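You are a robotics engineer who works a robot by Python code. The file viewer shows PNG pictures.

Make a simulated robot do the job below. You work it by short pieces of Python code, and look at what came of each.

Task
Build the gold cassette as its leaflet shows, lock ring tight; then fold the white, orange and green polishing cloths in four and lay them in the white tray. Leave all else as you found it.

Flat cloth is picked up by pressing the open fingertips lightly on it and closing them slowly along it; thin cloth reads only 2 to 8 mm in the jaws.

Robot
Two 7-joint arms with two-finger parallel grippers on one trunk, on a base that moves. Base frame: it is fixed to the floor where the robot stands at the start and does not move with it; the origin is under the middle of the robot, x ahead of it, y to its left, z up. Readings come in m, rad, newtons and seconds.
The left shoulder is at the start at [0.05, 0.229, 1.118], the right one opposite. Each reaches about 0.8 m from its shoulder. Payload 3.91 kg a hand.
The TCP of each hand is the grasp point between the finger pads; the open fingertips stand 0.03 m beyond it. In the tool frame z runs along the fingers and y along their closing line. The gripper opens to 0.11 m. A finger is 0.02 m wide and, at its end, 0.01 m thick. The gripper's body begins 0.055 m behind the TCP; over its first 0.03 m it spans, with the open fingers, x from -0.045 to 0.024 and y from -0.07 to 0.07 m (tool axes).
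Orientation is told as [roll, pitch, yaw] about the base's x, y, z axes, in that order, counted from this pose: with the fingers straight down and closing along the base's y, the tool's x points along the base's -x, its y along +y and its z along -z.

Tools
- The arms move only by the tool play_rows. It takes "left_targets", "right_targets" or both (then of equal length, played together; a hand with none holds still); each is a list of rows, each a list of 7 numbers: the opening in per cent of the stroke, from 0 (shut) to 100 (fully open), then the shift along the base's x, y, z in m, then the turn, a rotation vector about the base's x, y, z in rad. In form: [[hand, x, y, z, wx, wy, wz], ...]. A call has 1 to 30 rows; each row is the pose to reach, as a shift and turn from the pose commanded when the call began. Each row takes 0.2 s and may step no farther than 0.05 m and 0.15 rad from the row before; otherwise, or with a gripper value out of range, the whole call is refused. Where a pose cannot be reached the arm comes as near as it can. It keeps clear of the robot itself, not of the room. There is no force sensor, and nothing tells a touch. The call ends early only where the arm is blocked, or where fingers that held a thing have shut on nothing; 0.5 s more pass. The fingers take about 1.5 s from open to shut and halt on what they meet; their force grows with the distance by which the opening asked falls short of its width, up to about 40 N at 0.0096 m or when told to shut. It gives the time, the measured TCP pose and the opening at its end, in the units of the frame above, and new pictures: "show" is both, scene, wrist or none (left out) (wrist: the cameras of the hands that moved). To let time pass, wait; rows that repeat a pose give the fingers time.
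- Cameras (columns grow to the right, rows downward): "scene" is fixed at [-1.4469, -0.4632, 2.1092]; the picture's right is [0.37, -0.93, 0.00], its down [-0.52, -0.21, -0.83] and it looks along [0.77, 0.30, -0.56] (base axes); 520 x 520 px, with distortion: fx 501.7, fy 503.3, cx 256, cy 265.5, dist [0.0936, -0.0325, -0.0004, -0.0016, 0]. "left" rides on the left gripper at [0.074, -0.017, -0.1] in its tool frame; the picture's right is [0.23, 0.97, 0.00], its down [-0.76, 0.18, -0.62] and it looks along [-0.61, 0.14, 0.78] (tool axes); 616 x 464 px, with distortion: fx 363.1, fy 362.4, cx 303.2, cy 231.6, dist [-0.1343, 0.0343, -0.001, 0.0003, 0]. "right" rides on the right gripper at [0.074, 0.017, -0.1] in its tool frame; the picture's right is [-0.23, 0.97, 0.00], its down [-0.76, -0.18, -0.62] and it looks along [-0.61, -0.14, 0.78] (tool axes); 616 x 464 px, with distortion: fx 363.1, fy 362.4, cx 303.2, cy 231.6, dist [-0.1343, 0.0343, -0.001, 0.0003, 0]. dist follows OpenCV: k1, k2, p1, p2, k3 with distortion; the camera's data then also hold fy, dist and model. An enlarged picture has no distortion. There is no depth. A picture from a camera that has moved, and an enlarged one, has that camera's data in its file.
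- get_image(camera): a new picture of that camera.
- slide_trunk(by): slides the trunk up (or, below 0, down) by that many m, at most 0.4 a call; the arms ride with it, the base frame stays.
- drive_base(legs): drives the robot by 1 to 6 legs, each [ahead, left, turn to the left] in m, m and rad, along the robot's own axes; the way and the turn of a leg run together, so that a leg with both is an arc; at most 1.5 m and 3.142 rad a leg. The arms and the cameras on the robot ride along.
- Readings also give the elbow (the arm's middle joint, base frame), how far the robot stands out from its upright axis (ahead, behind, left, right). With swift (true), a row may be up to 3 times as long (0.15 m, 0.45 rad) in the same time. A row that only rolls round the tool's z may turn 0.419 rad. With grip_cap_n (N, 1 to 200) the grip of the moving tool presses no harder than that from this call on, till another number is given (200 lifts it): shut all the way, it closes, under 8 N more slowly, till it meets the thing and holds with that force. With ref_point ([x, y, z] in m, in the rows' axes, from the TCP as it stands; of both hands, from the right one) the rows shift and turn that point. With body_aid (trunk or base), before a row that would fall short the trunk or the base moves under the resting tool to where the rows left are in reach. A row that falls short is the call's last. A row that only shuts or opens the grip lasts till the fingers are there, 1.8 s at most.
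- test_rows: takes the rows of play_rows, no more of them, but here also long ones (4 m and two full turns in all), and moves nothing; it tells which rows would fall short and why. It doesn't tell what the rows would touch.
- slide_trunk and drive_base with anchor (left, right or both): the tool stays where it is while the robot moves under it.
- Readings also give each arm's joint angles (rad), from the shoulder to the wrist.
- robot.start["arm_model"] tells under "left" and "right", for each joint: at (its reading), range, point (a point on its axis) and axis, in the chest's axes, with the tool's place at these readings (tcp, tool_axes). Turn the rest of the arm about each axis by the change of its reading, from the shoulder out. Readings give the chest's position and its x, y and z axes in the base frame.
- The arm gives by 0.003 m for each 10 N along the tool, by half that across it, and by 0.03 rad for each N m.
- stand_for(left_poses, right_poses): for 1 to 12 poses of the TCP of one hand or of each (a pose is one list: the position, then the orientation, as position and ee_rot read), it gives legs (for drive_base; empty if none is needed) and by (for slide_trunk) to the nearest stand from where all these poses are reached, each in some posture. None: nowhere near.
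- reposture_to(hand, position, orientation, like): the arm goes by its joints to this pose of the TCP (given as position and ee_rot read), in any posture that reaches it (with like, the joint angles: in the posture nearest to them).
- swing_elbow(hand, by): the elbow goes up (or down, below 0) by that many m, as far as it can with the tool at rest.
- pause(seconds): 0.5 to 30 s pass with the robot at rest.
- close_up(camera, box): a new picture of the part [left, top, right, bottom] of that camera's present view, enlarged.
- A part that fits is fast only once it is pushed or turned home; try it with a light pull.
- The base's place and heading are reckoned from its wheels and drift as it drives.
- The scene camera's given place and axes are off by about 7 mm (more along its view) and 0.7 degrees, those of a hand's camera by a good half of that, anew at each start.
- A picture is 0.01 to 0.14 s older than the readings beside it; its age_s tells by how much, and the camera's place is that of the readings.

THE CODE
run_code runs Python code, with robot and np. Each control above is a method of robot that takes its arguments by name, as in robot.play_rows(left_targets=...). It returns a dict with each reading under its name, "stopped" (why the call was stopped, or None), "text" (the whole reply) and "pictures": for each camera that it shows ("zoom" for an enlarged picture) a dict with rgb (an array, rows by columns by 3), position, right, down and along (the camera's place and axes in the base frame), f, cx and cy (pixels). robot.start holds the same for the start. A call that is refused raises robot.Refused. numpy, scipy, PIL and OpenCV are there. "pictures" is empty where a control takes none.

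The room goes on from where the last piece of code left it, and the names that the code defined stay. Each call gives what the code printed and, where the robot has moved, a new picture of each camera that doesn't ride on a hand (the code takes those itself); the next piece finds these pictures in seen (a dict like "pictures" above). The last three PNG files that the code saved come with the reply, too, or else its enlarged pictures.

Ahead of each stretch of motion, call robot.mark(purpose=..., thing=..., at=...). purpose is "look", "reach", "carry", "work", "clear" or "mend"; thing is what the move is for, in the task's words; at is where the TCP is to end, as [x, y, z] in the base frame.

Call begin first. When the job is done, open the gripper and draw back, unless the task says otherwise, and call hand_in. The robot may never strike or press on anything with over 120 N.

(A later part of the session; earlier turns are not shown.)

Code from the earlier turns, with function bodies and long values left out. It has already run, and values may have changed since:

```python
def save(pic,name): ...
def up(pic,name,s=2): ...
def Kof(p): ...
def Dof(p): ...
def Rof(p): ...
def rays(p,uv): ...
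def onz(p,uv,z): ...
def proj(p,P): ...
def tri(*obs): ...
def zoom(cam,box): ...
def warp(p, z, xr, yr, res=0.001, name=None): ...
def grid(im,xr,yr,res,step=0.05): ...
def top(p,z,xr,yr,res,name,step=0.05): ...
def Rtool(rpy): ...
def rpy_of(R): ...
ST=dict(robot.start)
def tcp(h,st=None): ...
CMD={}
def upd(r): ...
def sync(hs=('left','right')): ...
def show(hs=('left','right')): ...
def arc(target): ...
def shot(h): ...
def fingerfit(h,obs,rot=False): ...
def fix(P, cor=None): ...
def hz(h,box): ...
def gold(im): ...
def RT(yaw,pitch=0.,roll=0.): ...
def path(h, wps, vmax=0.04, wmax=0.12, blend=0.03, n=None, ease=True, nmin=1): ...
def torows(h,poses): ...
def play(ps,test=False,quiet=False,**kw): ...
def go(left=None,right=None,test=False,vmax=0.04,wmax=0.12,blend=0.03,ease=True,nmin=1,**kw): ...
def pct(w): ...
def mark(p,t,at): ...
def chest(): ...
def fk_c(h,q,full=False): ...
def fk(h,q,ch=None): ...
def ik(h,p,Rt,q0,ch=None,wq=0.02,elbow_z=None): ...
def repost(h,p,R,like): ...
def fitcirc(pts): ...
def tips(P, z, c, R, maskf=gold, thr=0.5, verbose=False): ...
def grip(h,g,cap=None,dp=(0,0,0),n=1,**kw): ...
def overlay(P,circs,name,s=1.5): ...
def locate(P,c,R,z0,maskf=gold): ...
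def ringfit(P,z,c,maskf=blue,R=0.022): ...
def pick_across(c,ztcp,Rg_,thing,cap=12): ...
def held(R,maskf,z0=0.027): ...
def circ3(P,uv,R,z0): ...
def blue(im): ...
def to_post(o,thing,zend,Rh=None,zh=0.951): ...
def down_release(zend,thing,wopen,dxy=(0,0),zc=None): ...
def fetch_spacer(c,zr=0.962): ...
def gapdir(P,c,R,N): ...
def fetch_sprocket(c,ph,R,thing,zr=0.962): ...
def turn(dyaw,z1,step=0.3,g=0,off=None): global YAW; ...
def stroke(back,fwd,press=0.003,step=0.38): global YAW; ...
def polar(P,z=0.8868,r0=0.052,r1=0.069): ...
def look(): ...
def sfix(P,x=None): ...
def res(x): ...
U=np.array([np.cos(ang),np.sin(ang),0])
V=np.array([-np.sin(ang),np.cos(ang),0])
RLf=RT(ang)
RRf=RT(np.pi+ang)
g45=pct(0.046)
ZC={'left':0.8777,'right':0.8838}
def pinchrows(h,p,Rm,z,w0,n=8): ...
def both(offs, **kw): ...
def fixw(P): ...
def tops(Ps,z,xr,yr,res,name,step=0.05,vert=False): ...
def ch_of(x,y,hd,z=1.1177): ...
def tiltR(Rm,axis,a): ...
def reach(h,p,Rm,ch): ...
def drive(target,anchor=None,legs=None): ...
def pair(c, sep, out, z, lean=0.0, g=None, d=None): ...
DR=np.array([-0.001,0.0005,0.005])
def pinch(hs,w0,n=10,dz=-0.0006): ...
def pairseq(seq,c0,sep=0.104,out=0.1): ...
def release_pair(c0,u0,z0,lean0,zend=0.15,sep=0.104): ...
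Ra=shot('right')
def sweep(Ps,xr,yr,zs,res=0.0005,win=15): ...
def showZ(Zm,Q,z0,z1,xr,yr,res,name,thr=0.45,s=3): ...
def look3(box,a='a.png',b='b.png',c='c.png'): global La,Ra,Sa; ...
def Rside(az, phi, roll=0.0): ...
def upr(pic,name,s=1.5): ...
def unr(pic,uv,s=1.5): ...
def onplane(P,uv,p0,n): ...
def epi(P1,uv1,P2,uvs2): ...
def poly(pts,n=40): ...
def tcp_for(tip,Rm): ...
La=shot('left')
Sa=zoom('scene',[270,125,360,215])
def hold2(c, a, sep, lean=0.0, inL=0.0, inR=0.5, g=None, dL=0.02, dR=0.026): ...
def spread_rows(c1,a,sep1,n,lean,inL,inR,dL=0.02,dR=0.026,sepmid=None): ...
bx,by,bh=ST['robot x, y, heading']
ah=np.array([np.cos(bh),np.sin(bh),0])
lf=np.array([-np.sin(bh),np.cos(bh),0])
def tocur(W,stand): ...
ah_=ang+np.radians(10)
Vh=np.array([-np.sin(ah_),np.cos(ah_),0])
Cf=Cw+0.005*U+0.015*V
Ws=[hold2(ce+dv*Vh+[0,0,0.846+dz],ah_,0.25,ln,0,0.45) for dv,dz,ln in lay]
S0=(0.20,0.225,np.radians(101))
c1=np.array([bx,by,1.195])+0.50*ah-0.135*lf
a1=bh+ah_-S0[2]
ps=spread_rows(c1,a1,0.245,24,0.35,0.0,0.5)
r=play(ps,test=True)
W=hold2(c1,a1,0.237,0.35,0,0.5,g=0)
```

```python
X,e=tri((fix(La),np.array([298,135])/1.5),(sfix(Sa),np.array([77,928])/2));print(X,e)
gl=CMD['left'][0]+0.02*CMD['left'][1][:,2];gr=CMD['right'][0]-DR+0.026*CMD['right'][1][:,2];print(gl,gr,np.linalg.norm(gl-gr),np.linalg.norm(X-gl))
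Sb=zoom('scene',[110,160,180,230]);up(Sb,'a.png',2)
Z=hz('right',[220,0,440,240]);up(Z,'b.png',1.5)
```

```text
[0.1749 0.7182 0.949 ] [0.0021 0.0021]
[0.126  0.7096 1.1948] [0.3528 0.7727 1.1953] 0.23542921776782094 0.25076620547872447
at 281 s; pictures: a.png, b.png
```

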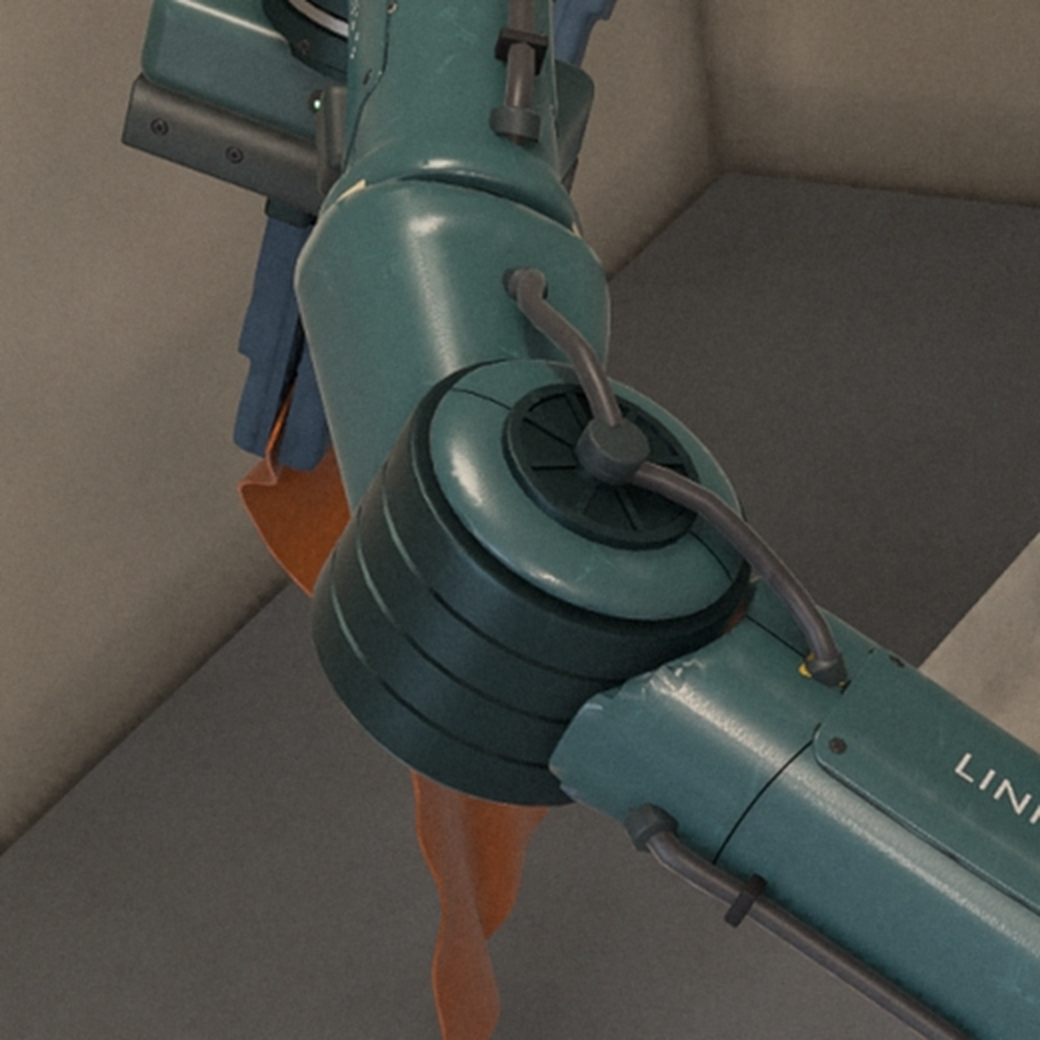

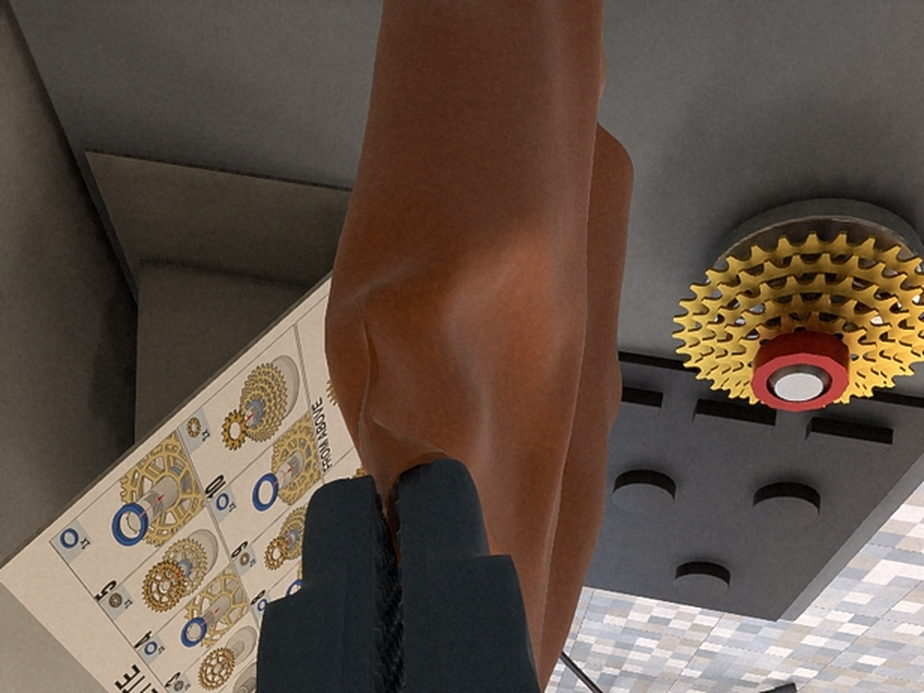

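```python
ce=Cf+0.004*U+(-0.13+0.03)*V
lay=[(0.28,0.28,0.42,0.5),(0.262,0.242,0.42,0.5),(0.2,0.186,0.42,0.48),(0.13,0.122,0.42,0.45),(0.065,0.064,0.42,0.42),(0.0,0.021,0.40,0.4)]
Ws=[hold2(ce+dv*Vh+[0,0,0.846+dz],ah_,0.237,ln,0,inr,g=0) for dv,dz,ln,inr in lay]
Lw=[w['left'] for w in Ws];Rw=[w['right'] for w in Ws]
r=go(Lw,Rw,test=True,vmax=0.025,blend=0.015)
if 'every row' in r['text']:
    mark('carry','orange polishing cloth',Lw[-1][0])
    go(Lw,Rw,vmax=0.025,blend=0.015)
    look3([120,170,240,290])
```

```text
every row is in reach
NOTE ["left joints allow a turn about the tool's z of: [3.665, -2.443]", "right joints allow a turn about the tool's z of: [4.189, -1.745]"]
left [0.2013 0.5262 0.8854] err mm [-0.006  -0.1085 -0.0212] rot err [ 0.0054 -0.0006 -0.    ] w 0.002 q [1.733, -0.072, -1.854, 2.089, 1.246, -1.492, 0.716] t 286.0
right [0.4386 0.5921 0.8944] err mm [-0.0271 -0.1007  0.3428] rot err [ 0.0013 -0.0014 -0.0028] w 0.0023 q [-0.707, 1.148, 0.635, 2.398, 1.471, -1.204, -1.216] t 286.0
at 286 s; pictures: scene, a.png, b.png, c.png
```

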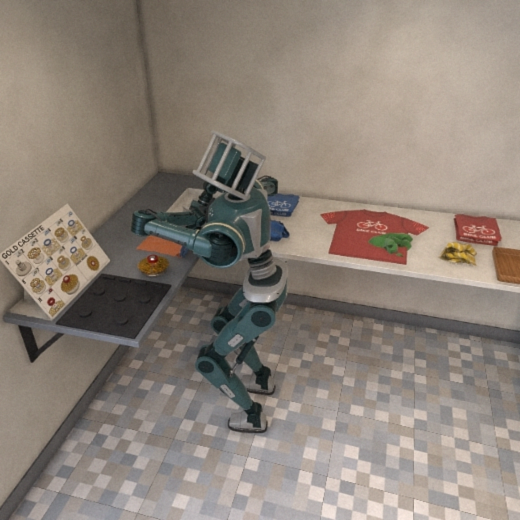

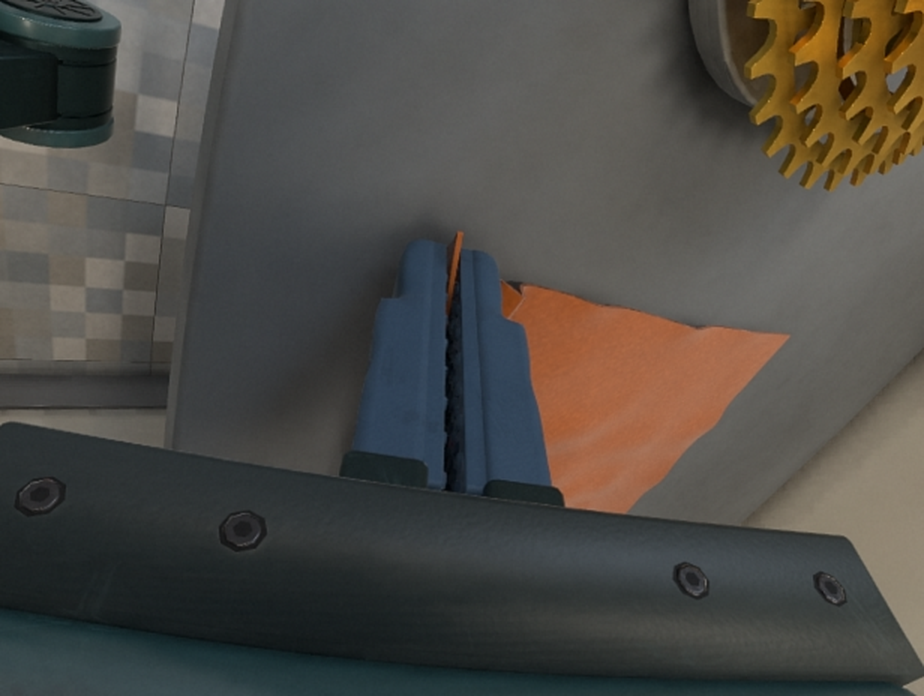

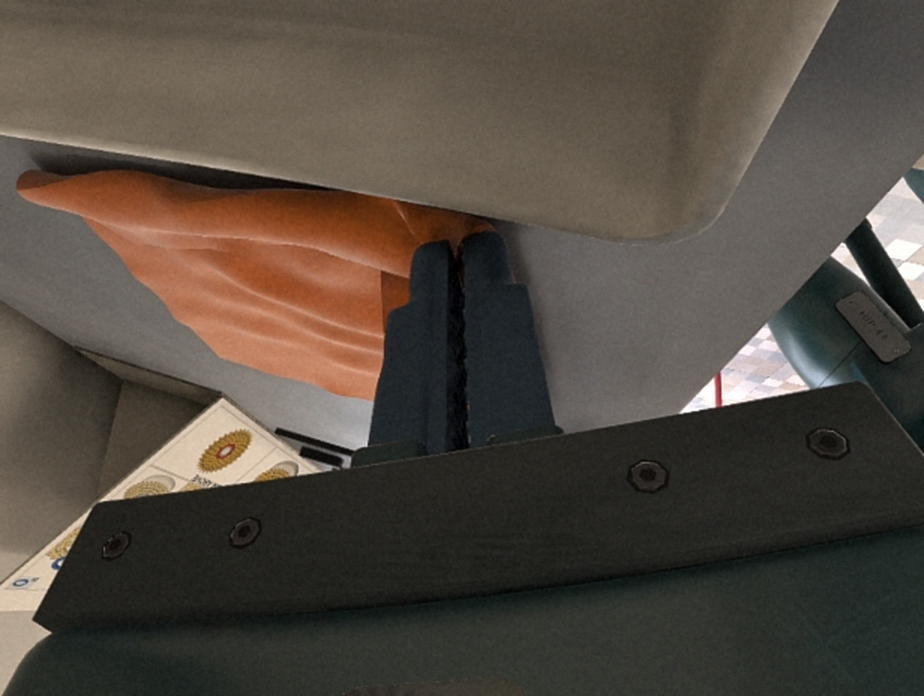

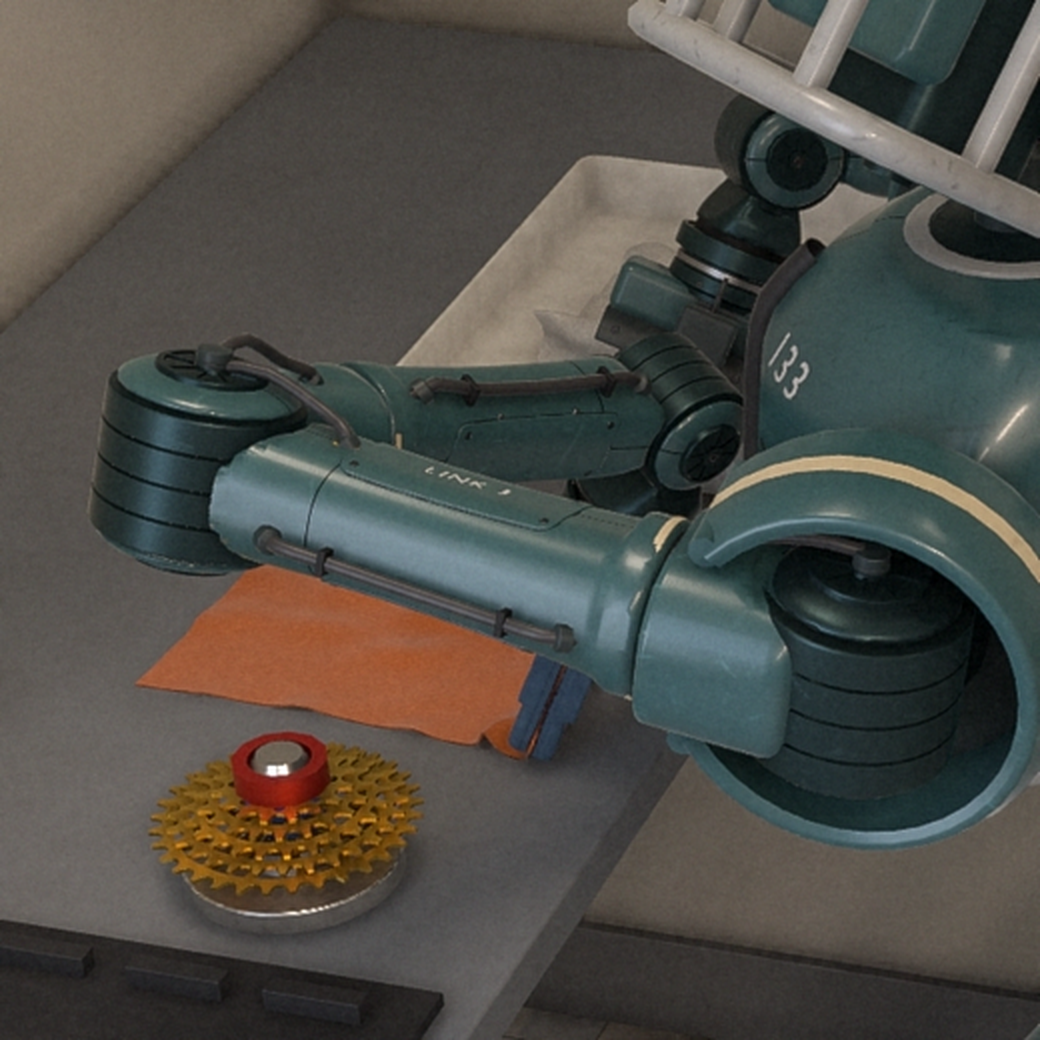

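```python
def wd(h,d,g): 
    p,Rm=CMD[h];return (p-d*Rm[:,2],Rm,pct(g))
Lw=[wd('left',0.002,0.012),wd('left',0.008,0.024),wd('left',0.03,0.036)]
Rw=[wd('right',0.002,0.012),wd('right',0.008,0.024),wd('right',0.03,0.036)]
mark('clear','orange polishing cloth',Lw[-1][0])
play({'left':Lw,'right':Rw},quiet=True)
hl=Cf-0.105*U+[0,0,ZC['left']+0.15];hr=Cf+0.11*U+[0,0,ZC['right']+0.15]
mark('reach','orange polishing cloth',hl)
go([wd('left',0.07,0.046),(hl,RLf,g45)],[wd('right',0.07,0.046),(hr,RRf,g45)])
look3([120,170,240,290])
tops([La,Ra],0.847,(0.1,0.52),(0.47,0.87),0.0005,'c.png',0.02)
```

```text
NOTE ["left joints allow a turn about the tool's z of: [3.665, -2.443]", "right joints allow a turn about the tool's z of: [4.189, -1.745]"]
NOTE ["left joints allow a turn about the tool's z of: [2.618, -3.316]", "right joints allow a turn about the tool's z of: [4.014, -2.269]"]
left [0.1952 0.6546 1.0284] err mm [0.3156 0.0479 0.7   ] rot err [0.0016 0.0042 0.0025] w 0.0458 q [1.775, 0.019, -1.485, 1.407, 1.758, -1.693, -0.255] t 290.0
right [0.4084 0.676  1.0337] err mm [-0.4214  0.0941 -0.1   ] rot err [ 0.     -0.      0.0021] w 0.0465 q [-0.747, 2.112, 0.923, 1.958, 1.967, -1.515, -0.696] t 290.0
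at 290 s; pictures: scene, a.png, b.png, c.png
```

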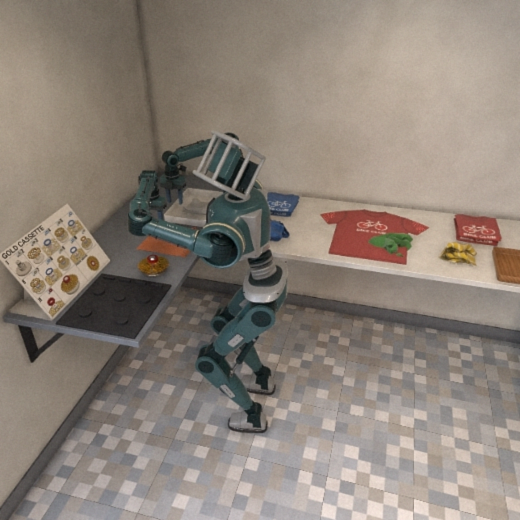

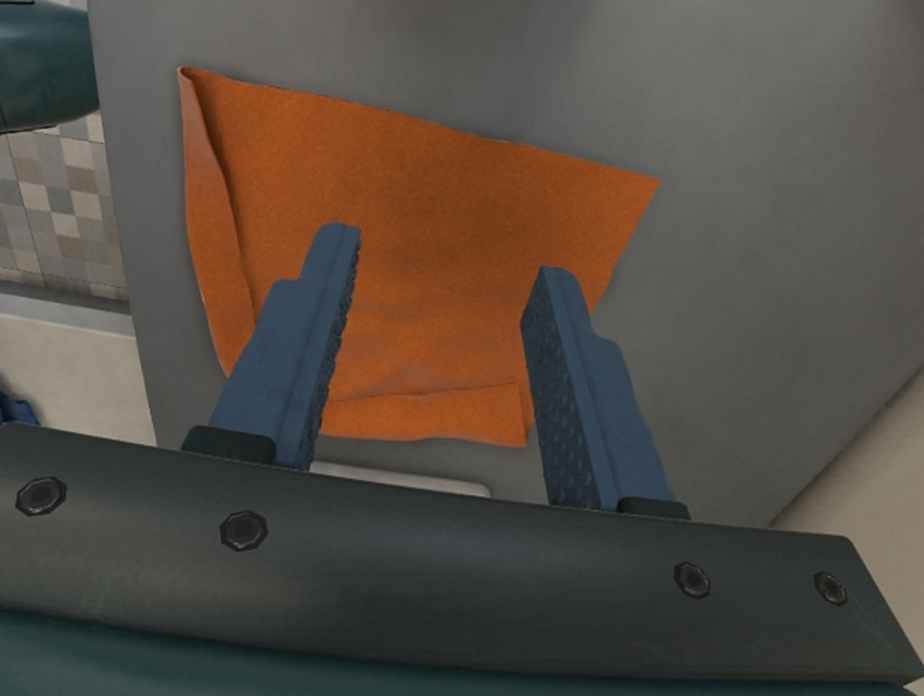

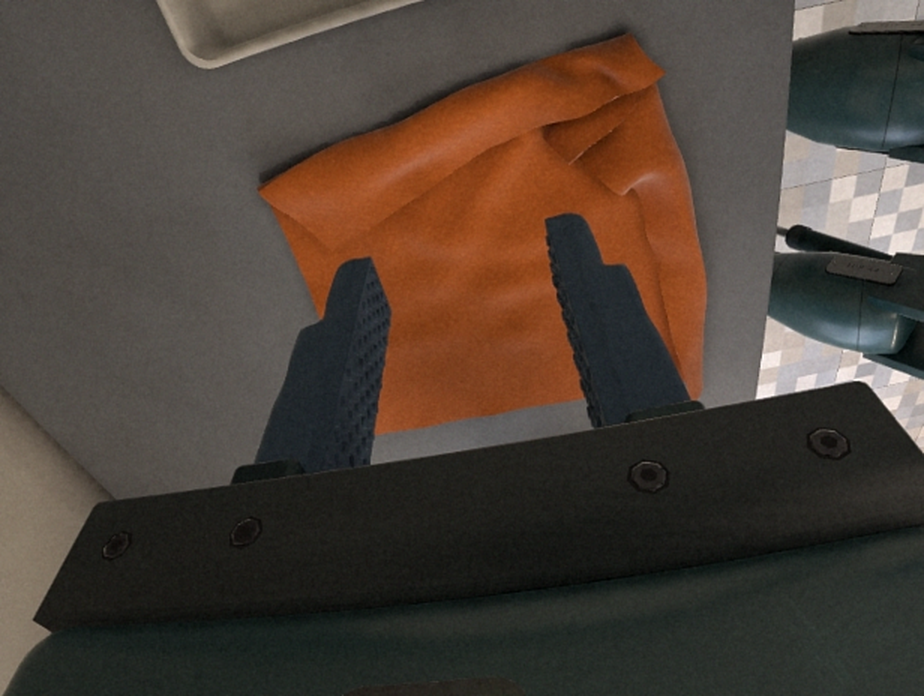

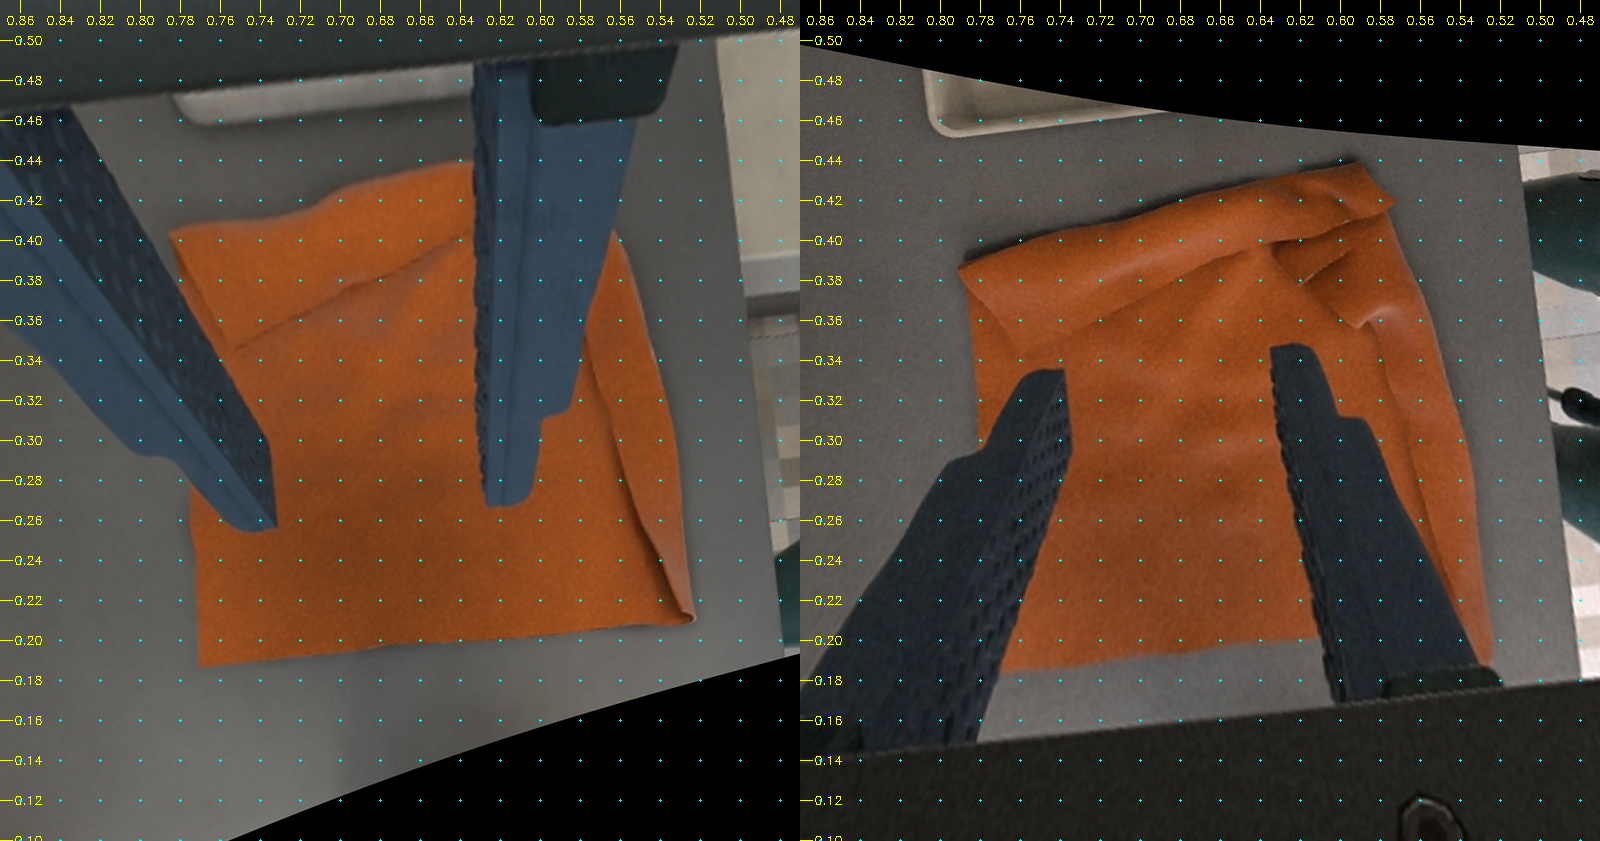

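```python
Z=hz('right',[300,0,490,170]);up(Z,'a.png',1.5)
Z2=hz('right',[150,40,340,200]);up(Z2,'b.png',1.5)
Z3=hz('left',[90,20,300,280]);up(Z3,'c.png',1.5)
```

```text
at 290 s; pictures: a.png, b.png, c.png
```

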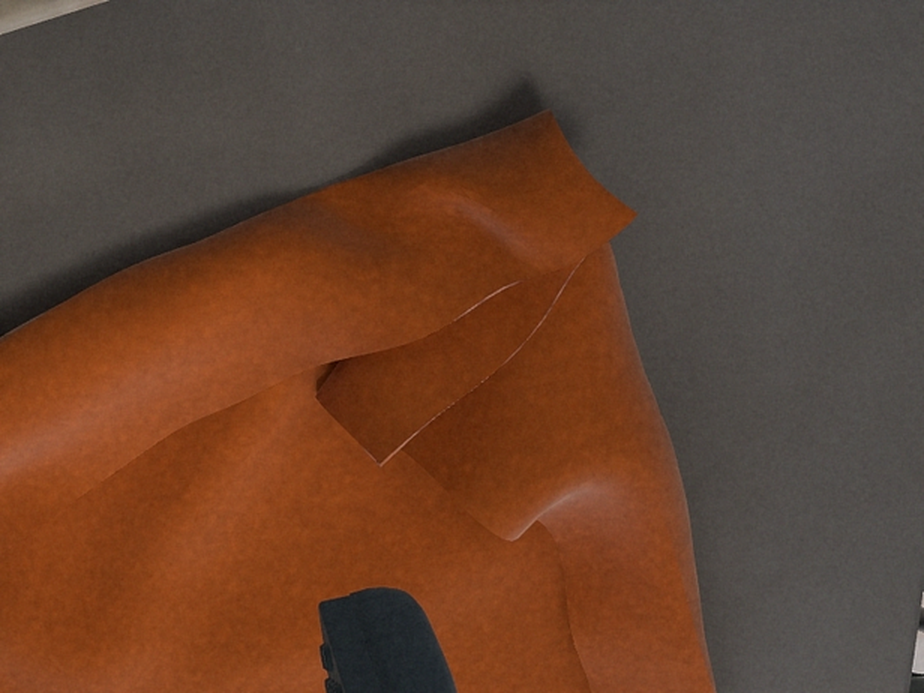

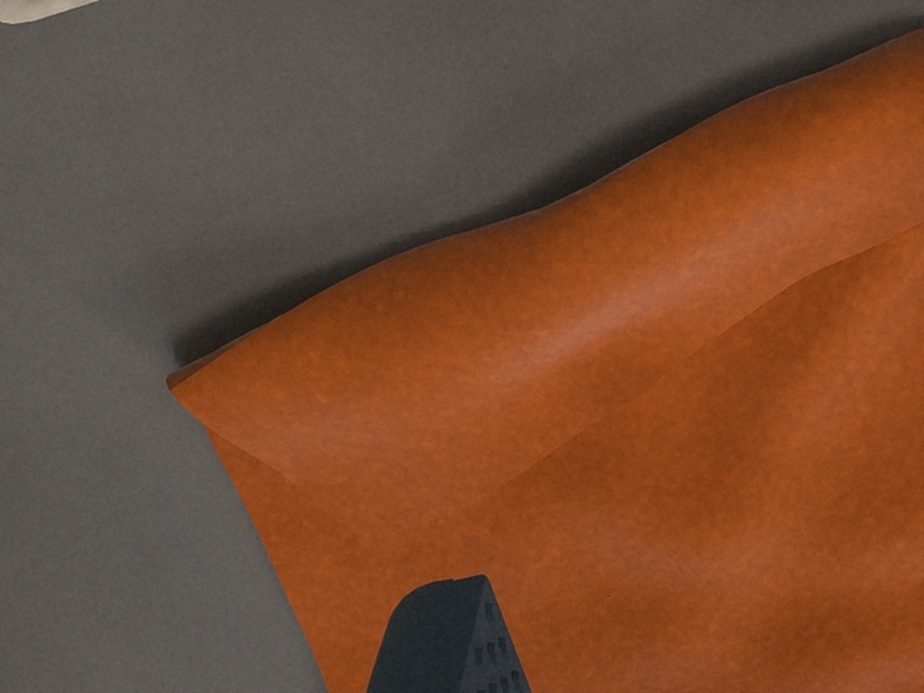

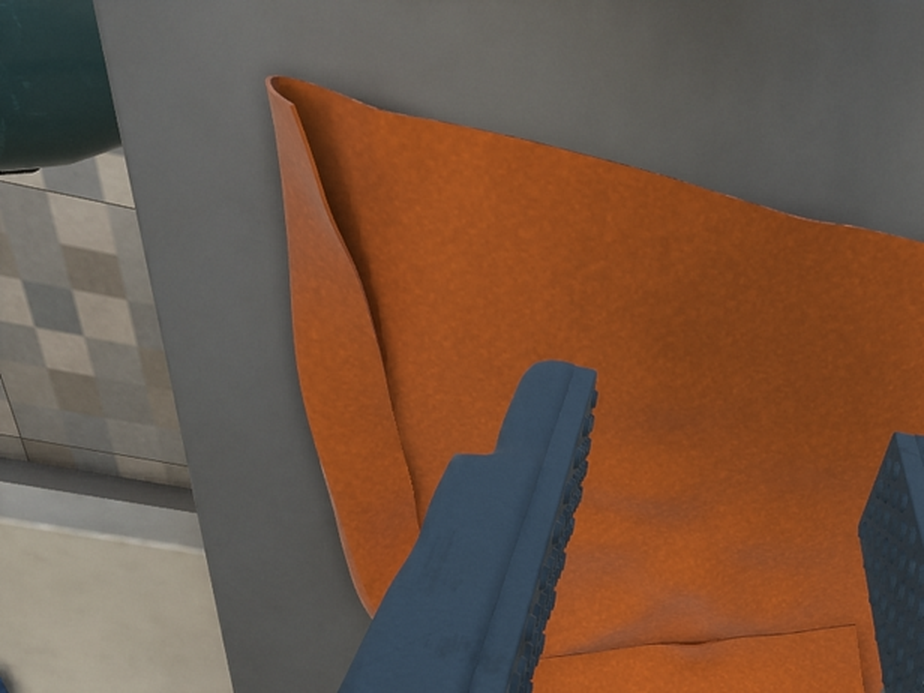

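```python
Lf,Rf=fixw(La),fixw(Ra)
Z4=hz('left',[300,80,470,320]);up(Z4,'a.png',1.5)
print('C',onz(Lf,np.array([659,181])/1.5,0.847))
print('B',tri((Lf,np.array([516,382])/1.5),(Rf,np.array([331,252])/1.5)))
print('foldB',tri((Lf,np.array([526,445])/1.5),(Rf,np.array([259,190])/1.5)))
Z3f=fixw(Z3)
for uv in [(268,78),(293,103),(380,108),(600,157),(800,217),(920,240)]: print(uv,onz(Z3f,np.array(uv)/1.5,0.847),onz(Z3f,np.array(uv)/1.5,0.858))
for uv in [(400,212),(450,178),(500,147),(543,125)]: print(uv,onz(Rf,np.array(uv)/1.5,0.850))
for uv in [(330,392),(400,392),(450,388),(516,382)]: print(uv,onz(Lf,np.array(uv)/1.5,0.850))
Zf=fixw(Z)
for uv in [(381,465),(318,395),(636,213),(551,110)]: print(uv,onz(Zf,np.array(uv)/1.5,0.852))
```

```text
C [0.1881 0.7706 0.847 ]
B (array([0.344 , 0.7559, 0.8497]), array([0.0034, 0.0034]))
foldB (array([0.3907, 0.7819, 0.8598]), array([0.0027, 0.0027]))
(268, 78) [0.2104 0.523  0.847 ] [0.2069 0.5274 0.858 ]
(293, 103) [0.2147 0.5296 0.847 ] [0.2111 0.5337 0.858 ]
(380, 108) [0.2082 0.5526 0.847 ] [0.2048 0.5558 0.858 ]
(600, 157) [0.201  0.6137 0.847 ] [0.1979 0.6144 0.858 ]
(800, 217) [0.1981 0.6743 0.847 ] [0.1952 0.6727 0.858 ]
(920, 240) [0.1927 0.7115 0.847 ] [0.19   0.7084 0.858 ]
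(400, 212) [0.3623 0.7147 0.85  ]
(450, 178) [0.378  0.6846 0.85  ]
(500, 147) [0.3914 0.6568 0.85  ]
(543, 125) [0.4001 0.6341 0.85  ]
(330, 392) [0.3927 0.6347 0.85  ]
(400, 392) [0.377  0.6804 0.85  ]
(450, 388) [0.3624 0.7116 0.85  ]
(516, 382) [0.3431 0.7521 0.85  ]
(381, 465) [0.3785 0.6215 0.852 ]
(318, 395) [0.3948 0.6343 0.852 ]
(636, 213) [0.4206 0.5736 0.852 ]
(551, 110) [0.4398 0.591  0.852 ]
at 290 s; pictures: a.png
```

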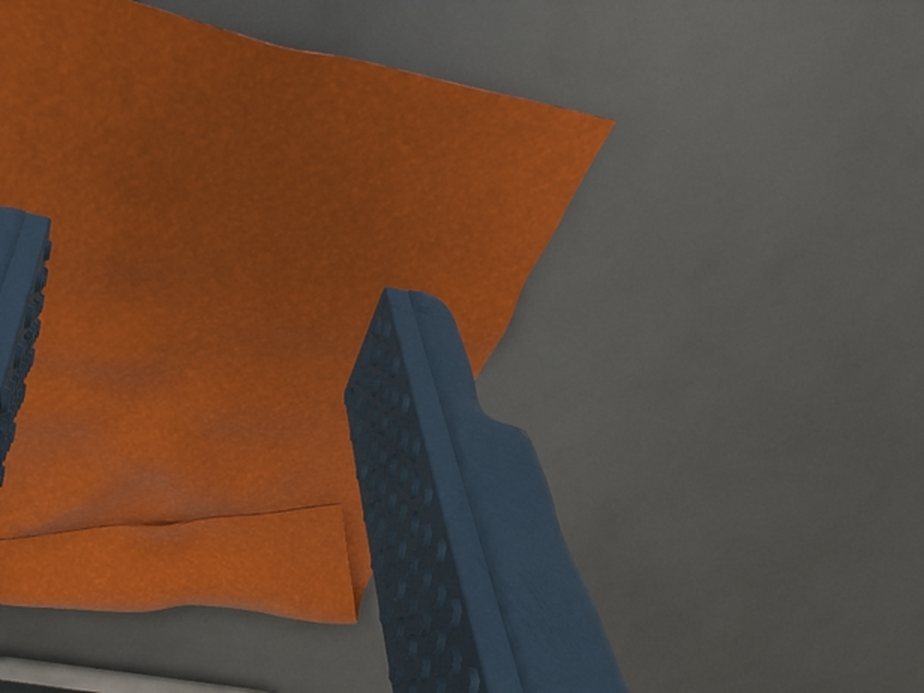

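```python
aL=np.radians(5.0)
RLo=RT(aL);RRk=RT(np.pi+np.radians(20))
pL=np.array([0.221,0.6395,ZC['left']]);pK=np.array([0.366,0.670,ZC['right']])+DR*[1,1,0]
Lw=[(pL+[0,0,0.03],RLo,g45),(pL+[0,0,0.004],RLo,g45)];Rw=[(pK+[0.004,0,0.03],RRk,g45),(pK+[0,0,0.004],RRk,g45)]
r=go(Lw,Rw,test=True)
mark('reach','orange polishing cloth',pL)
go(Lw,Rw,vmax=0.035)
play({'left':[(pL+[0,0,-0.001],RLo,g45)],'right':[(pK+[0,0,-0.0005],RRk,g45)]})
look3([120,170,240,290])
```

```text
every row is in reach
NOTE ["left joints allow a turn about the tool's z of: [2.793, -3.142]", "right joints allow a turn about the tool's z of: [3.84, -2.269]"]
left [0.2211 0.6404 0.8819] err mm [0.1 0.9 0.2] rot err [0.0018 0.0022 0.0037] w 0.0458 q [1.55, -0.037, -1.684, 1.456, 1.562, -1.457, -0.178] t 292.0
right [0.3648 0.6701 0.888 ] err mm [-0.2 -0.4  0.2] rot err [ 0.0042 -0.0027  0.0015] w 0.0456 q [-0.991, 2.302, 0.717, 2.03, 1.758, -1.061, -0.75] t 292.0
NOTE ["left joints allow a turn about the tool's z of: [2.793, -3.142]", "right joints allow a turn about the tool's z of: [3.84, -2.269]"]
left [0.2209 0.6405 0.8777] err mm [-0.1  1.   1. ] rot err [0.0018 0.0022 0.0037] w 0.0458 q [1.543, -0.037, -1.689, 1.452, 1.555, -1.452, -0.178] t 292.5
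right [0.3646 0.6703 0.8839] err mm [-0.4 -0.2  0.6] rot err [ 0.0042 -0.0027  0.0015] w 0.0456 q [-1.002, 2.306, 0.714, 2.026, 1.751, -1.052, -0.749] t 292.5
at 293 s; pictures: scene, a.png, b.png, c.png
```

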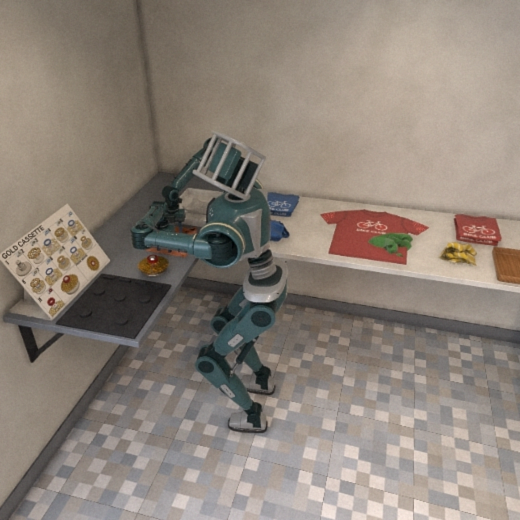

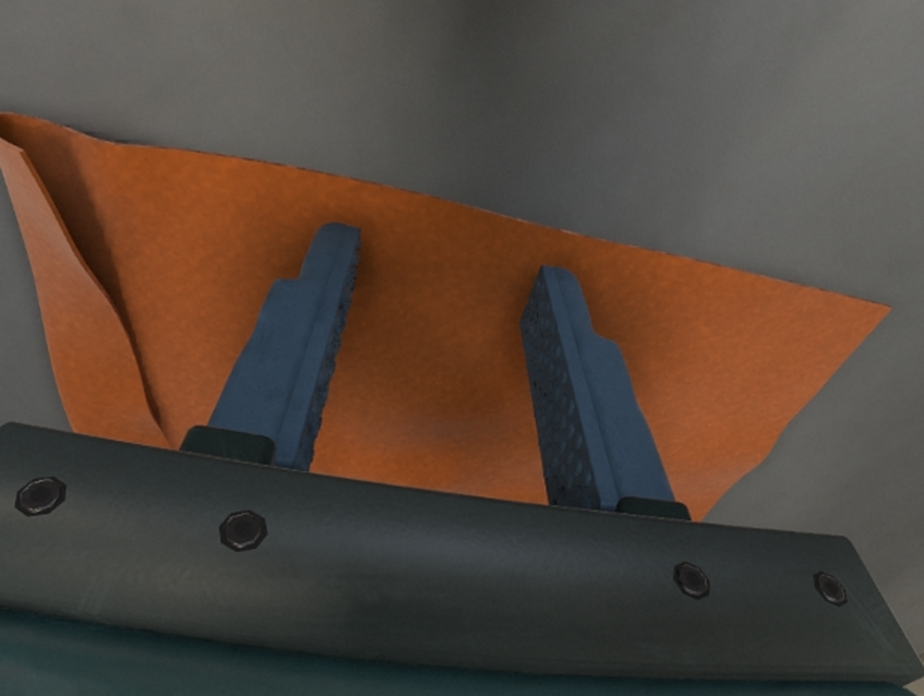

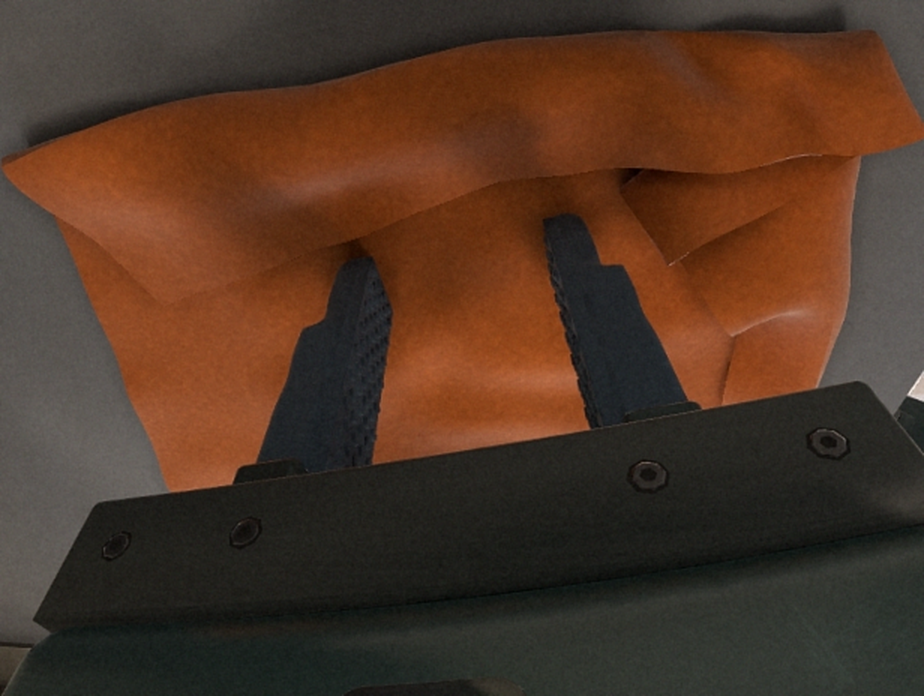

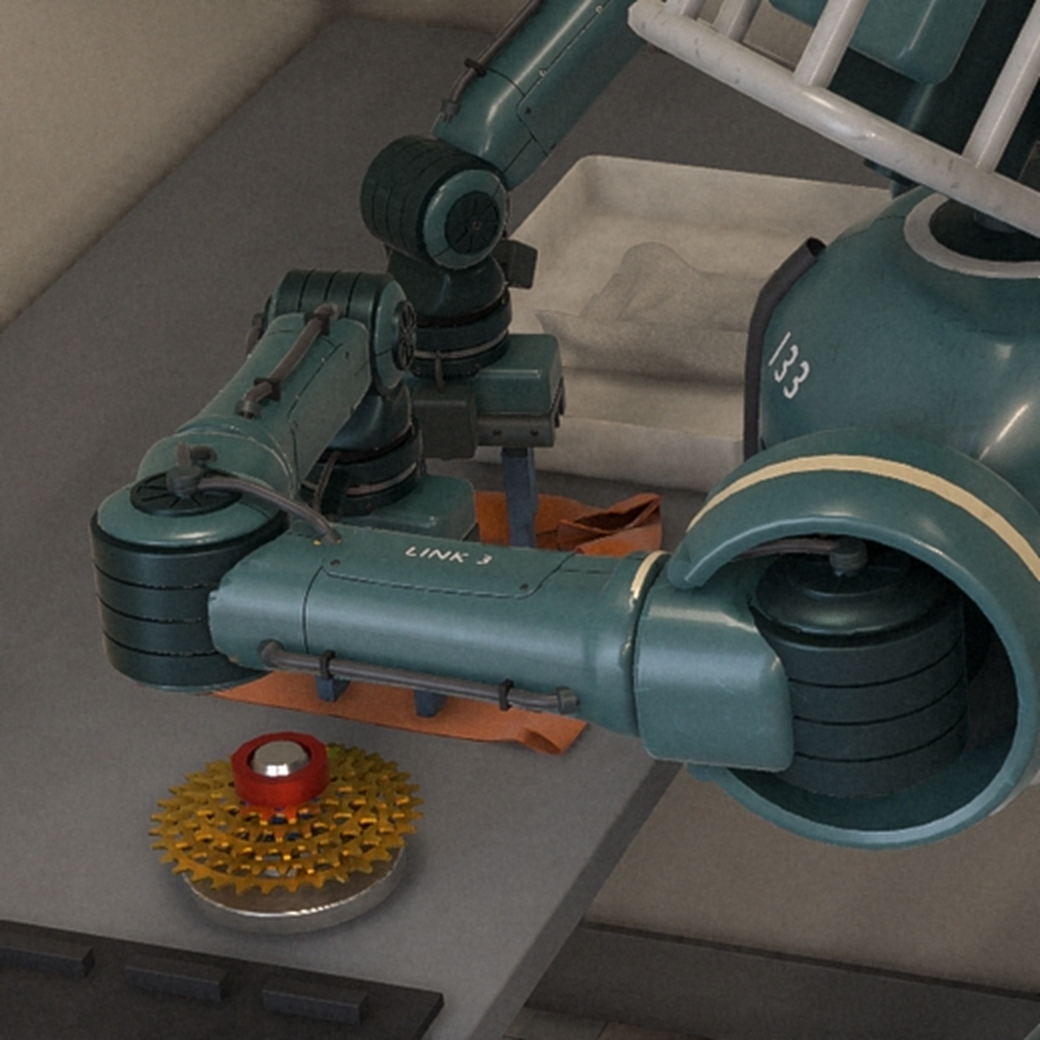

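```python
mark('work','orange polishing cloth',pL)
play({'left':[(pL+[0,0,-0.0015],RLo,pct(w)) for w in (0.031,0.016)]+[(pL+[0,0,-0.0015],RLo,0)]})
dk=np.array([np.cos(0.17),np.sin(0.17),0])
pL2=pL-0.035*U+[0,0,0.004];pK2=pK+0.072*dk+[0,0,0.0006]
mark('mend','orange polishing cloth',pK2)
go([(pL-0.004*U+[0,0,0.003],RLo,0),(pL2,RLo,0)],[(pK+0.008*dk+[0,0,0.0006],RRk,g45),(pK2,RT(np.pi+np.radians(10)),g45)],vmax=0.009,blend=0)
look3([120,170,240,290])
```

```text
NOTE ["left joints allow a turn about the tool's z of: [2.793, -3.142]"]
left [0.2213 0.6401 0.8776] err mm [0.3 0.6 1.4] rot err [-0.0004  0.005  -0.0053] w 0.0027 q [1.543, -0.04, -1.689, 1.45, 1.557, -1.456, -0.188] t 308.2
NOTE ["left joints allow a turn about the tool's z of: [2.793, -3.142]", "right joints allow a turn about the tool's z of: [4.014, -2.094]"]
left [0.187  0.6363 0.8823] err mm [0.8269 0.2762 0.6   ] rot err [-0.0003  0.003  -0.0053] w 0.0026 q [1.553, 0.073, -1.681, 1.559, 1.553, -1.463, -0.192] t 310.5
right [0.4364 0.6827 0.8846] err mm [0.4379 0.0189 0.2   ] rot err [-0.0007  0.0039  0.0021] w 0.0456 q [-0.867, 2.145, 0.546, 1.988, 1.772, -1.068, -0.806] t 310.5
at 311 s; pictures: scene, a.png, b.png, c.png
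```

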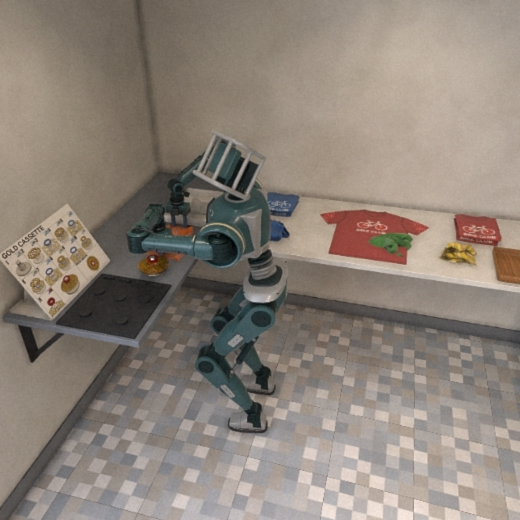

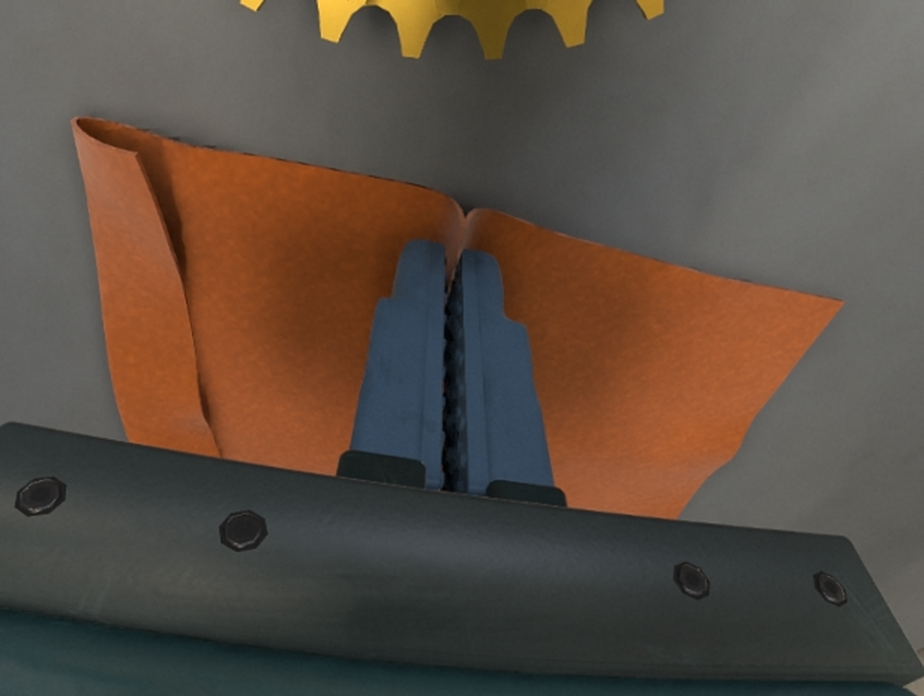

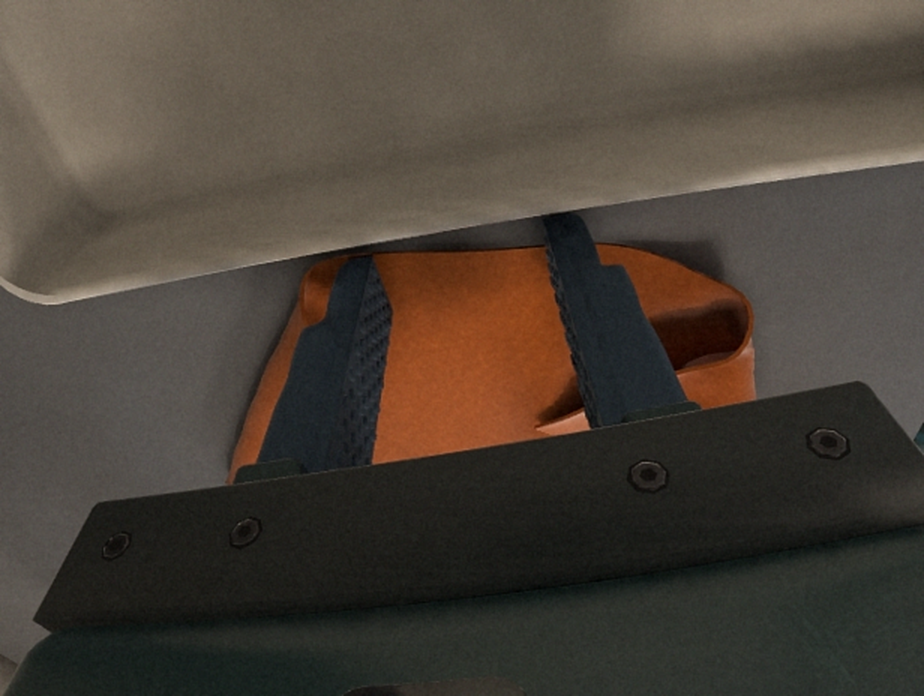

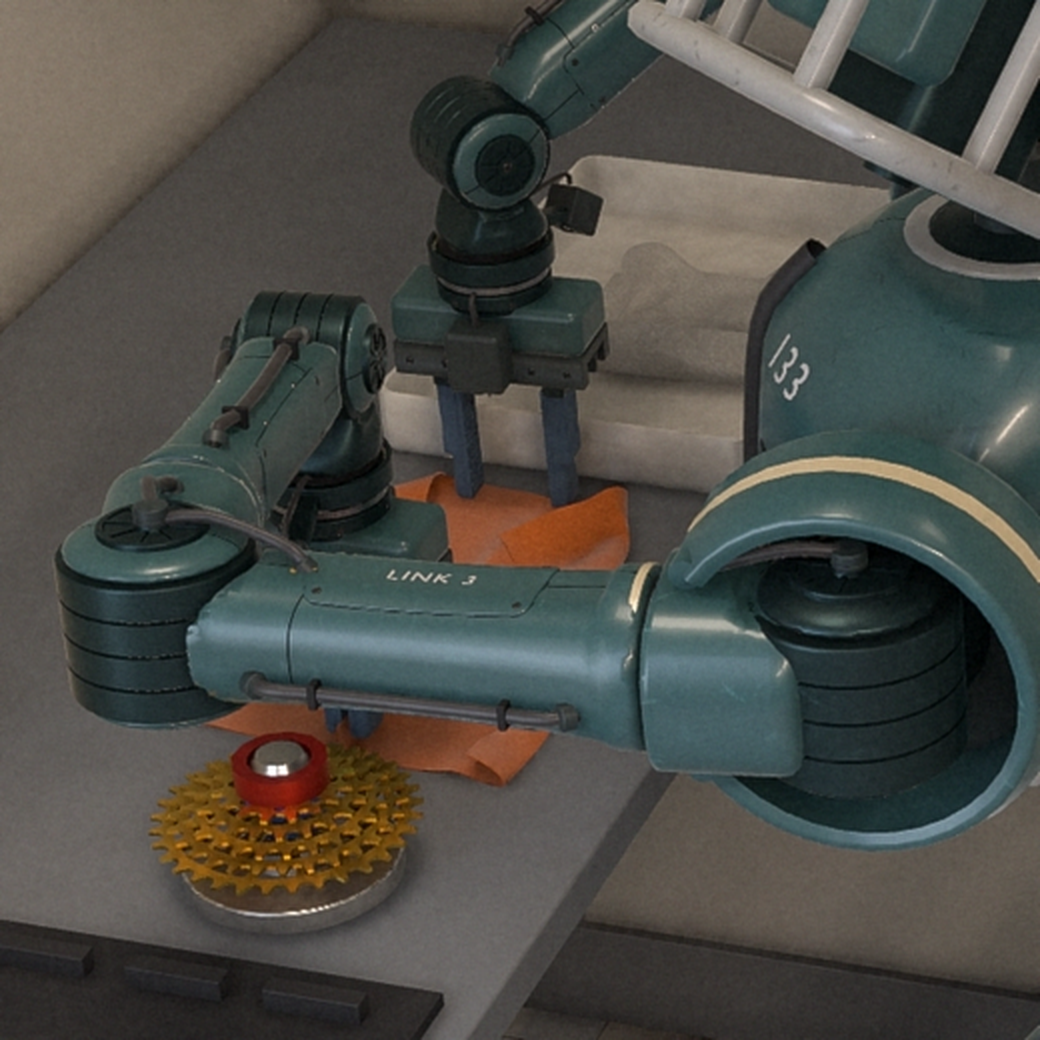

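```python
pR=np.array([0.412,0.662,ZC['right']])+DR*[1,1,0]
RRo=RT(np.pi+np.radians(6))
mark('reach','orange polishing cloth',pR)
go(right=[(CMD['right'][0]+[0,0,0.03],None,g45),(pR+[-0.01,0,0.085],RRo,g45)])
look3([150,190,210,250])
tops([Ra],0.848,(0.25,0.5),(0.5,0.85),0.0003,'a.png',0.02)
```

```text
NOTE ["right joints allow a turn about the tool's z of: [3.84, -2.269]"]
right [0.4005 0.6621 0.9691] err mm [-0.5 -0.4  0.3] rot err [-0.0016 -0.0042 -0.0001] w 0.0456 q [-0.677, 2.199, 0.63, 2.066, 1.939, -1.232, -0.663] t 311.8
at 312 s; pictures: scene, b.png, c.png, a.png
```

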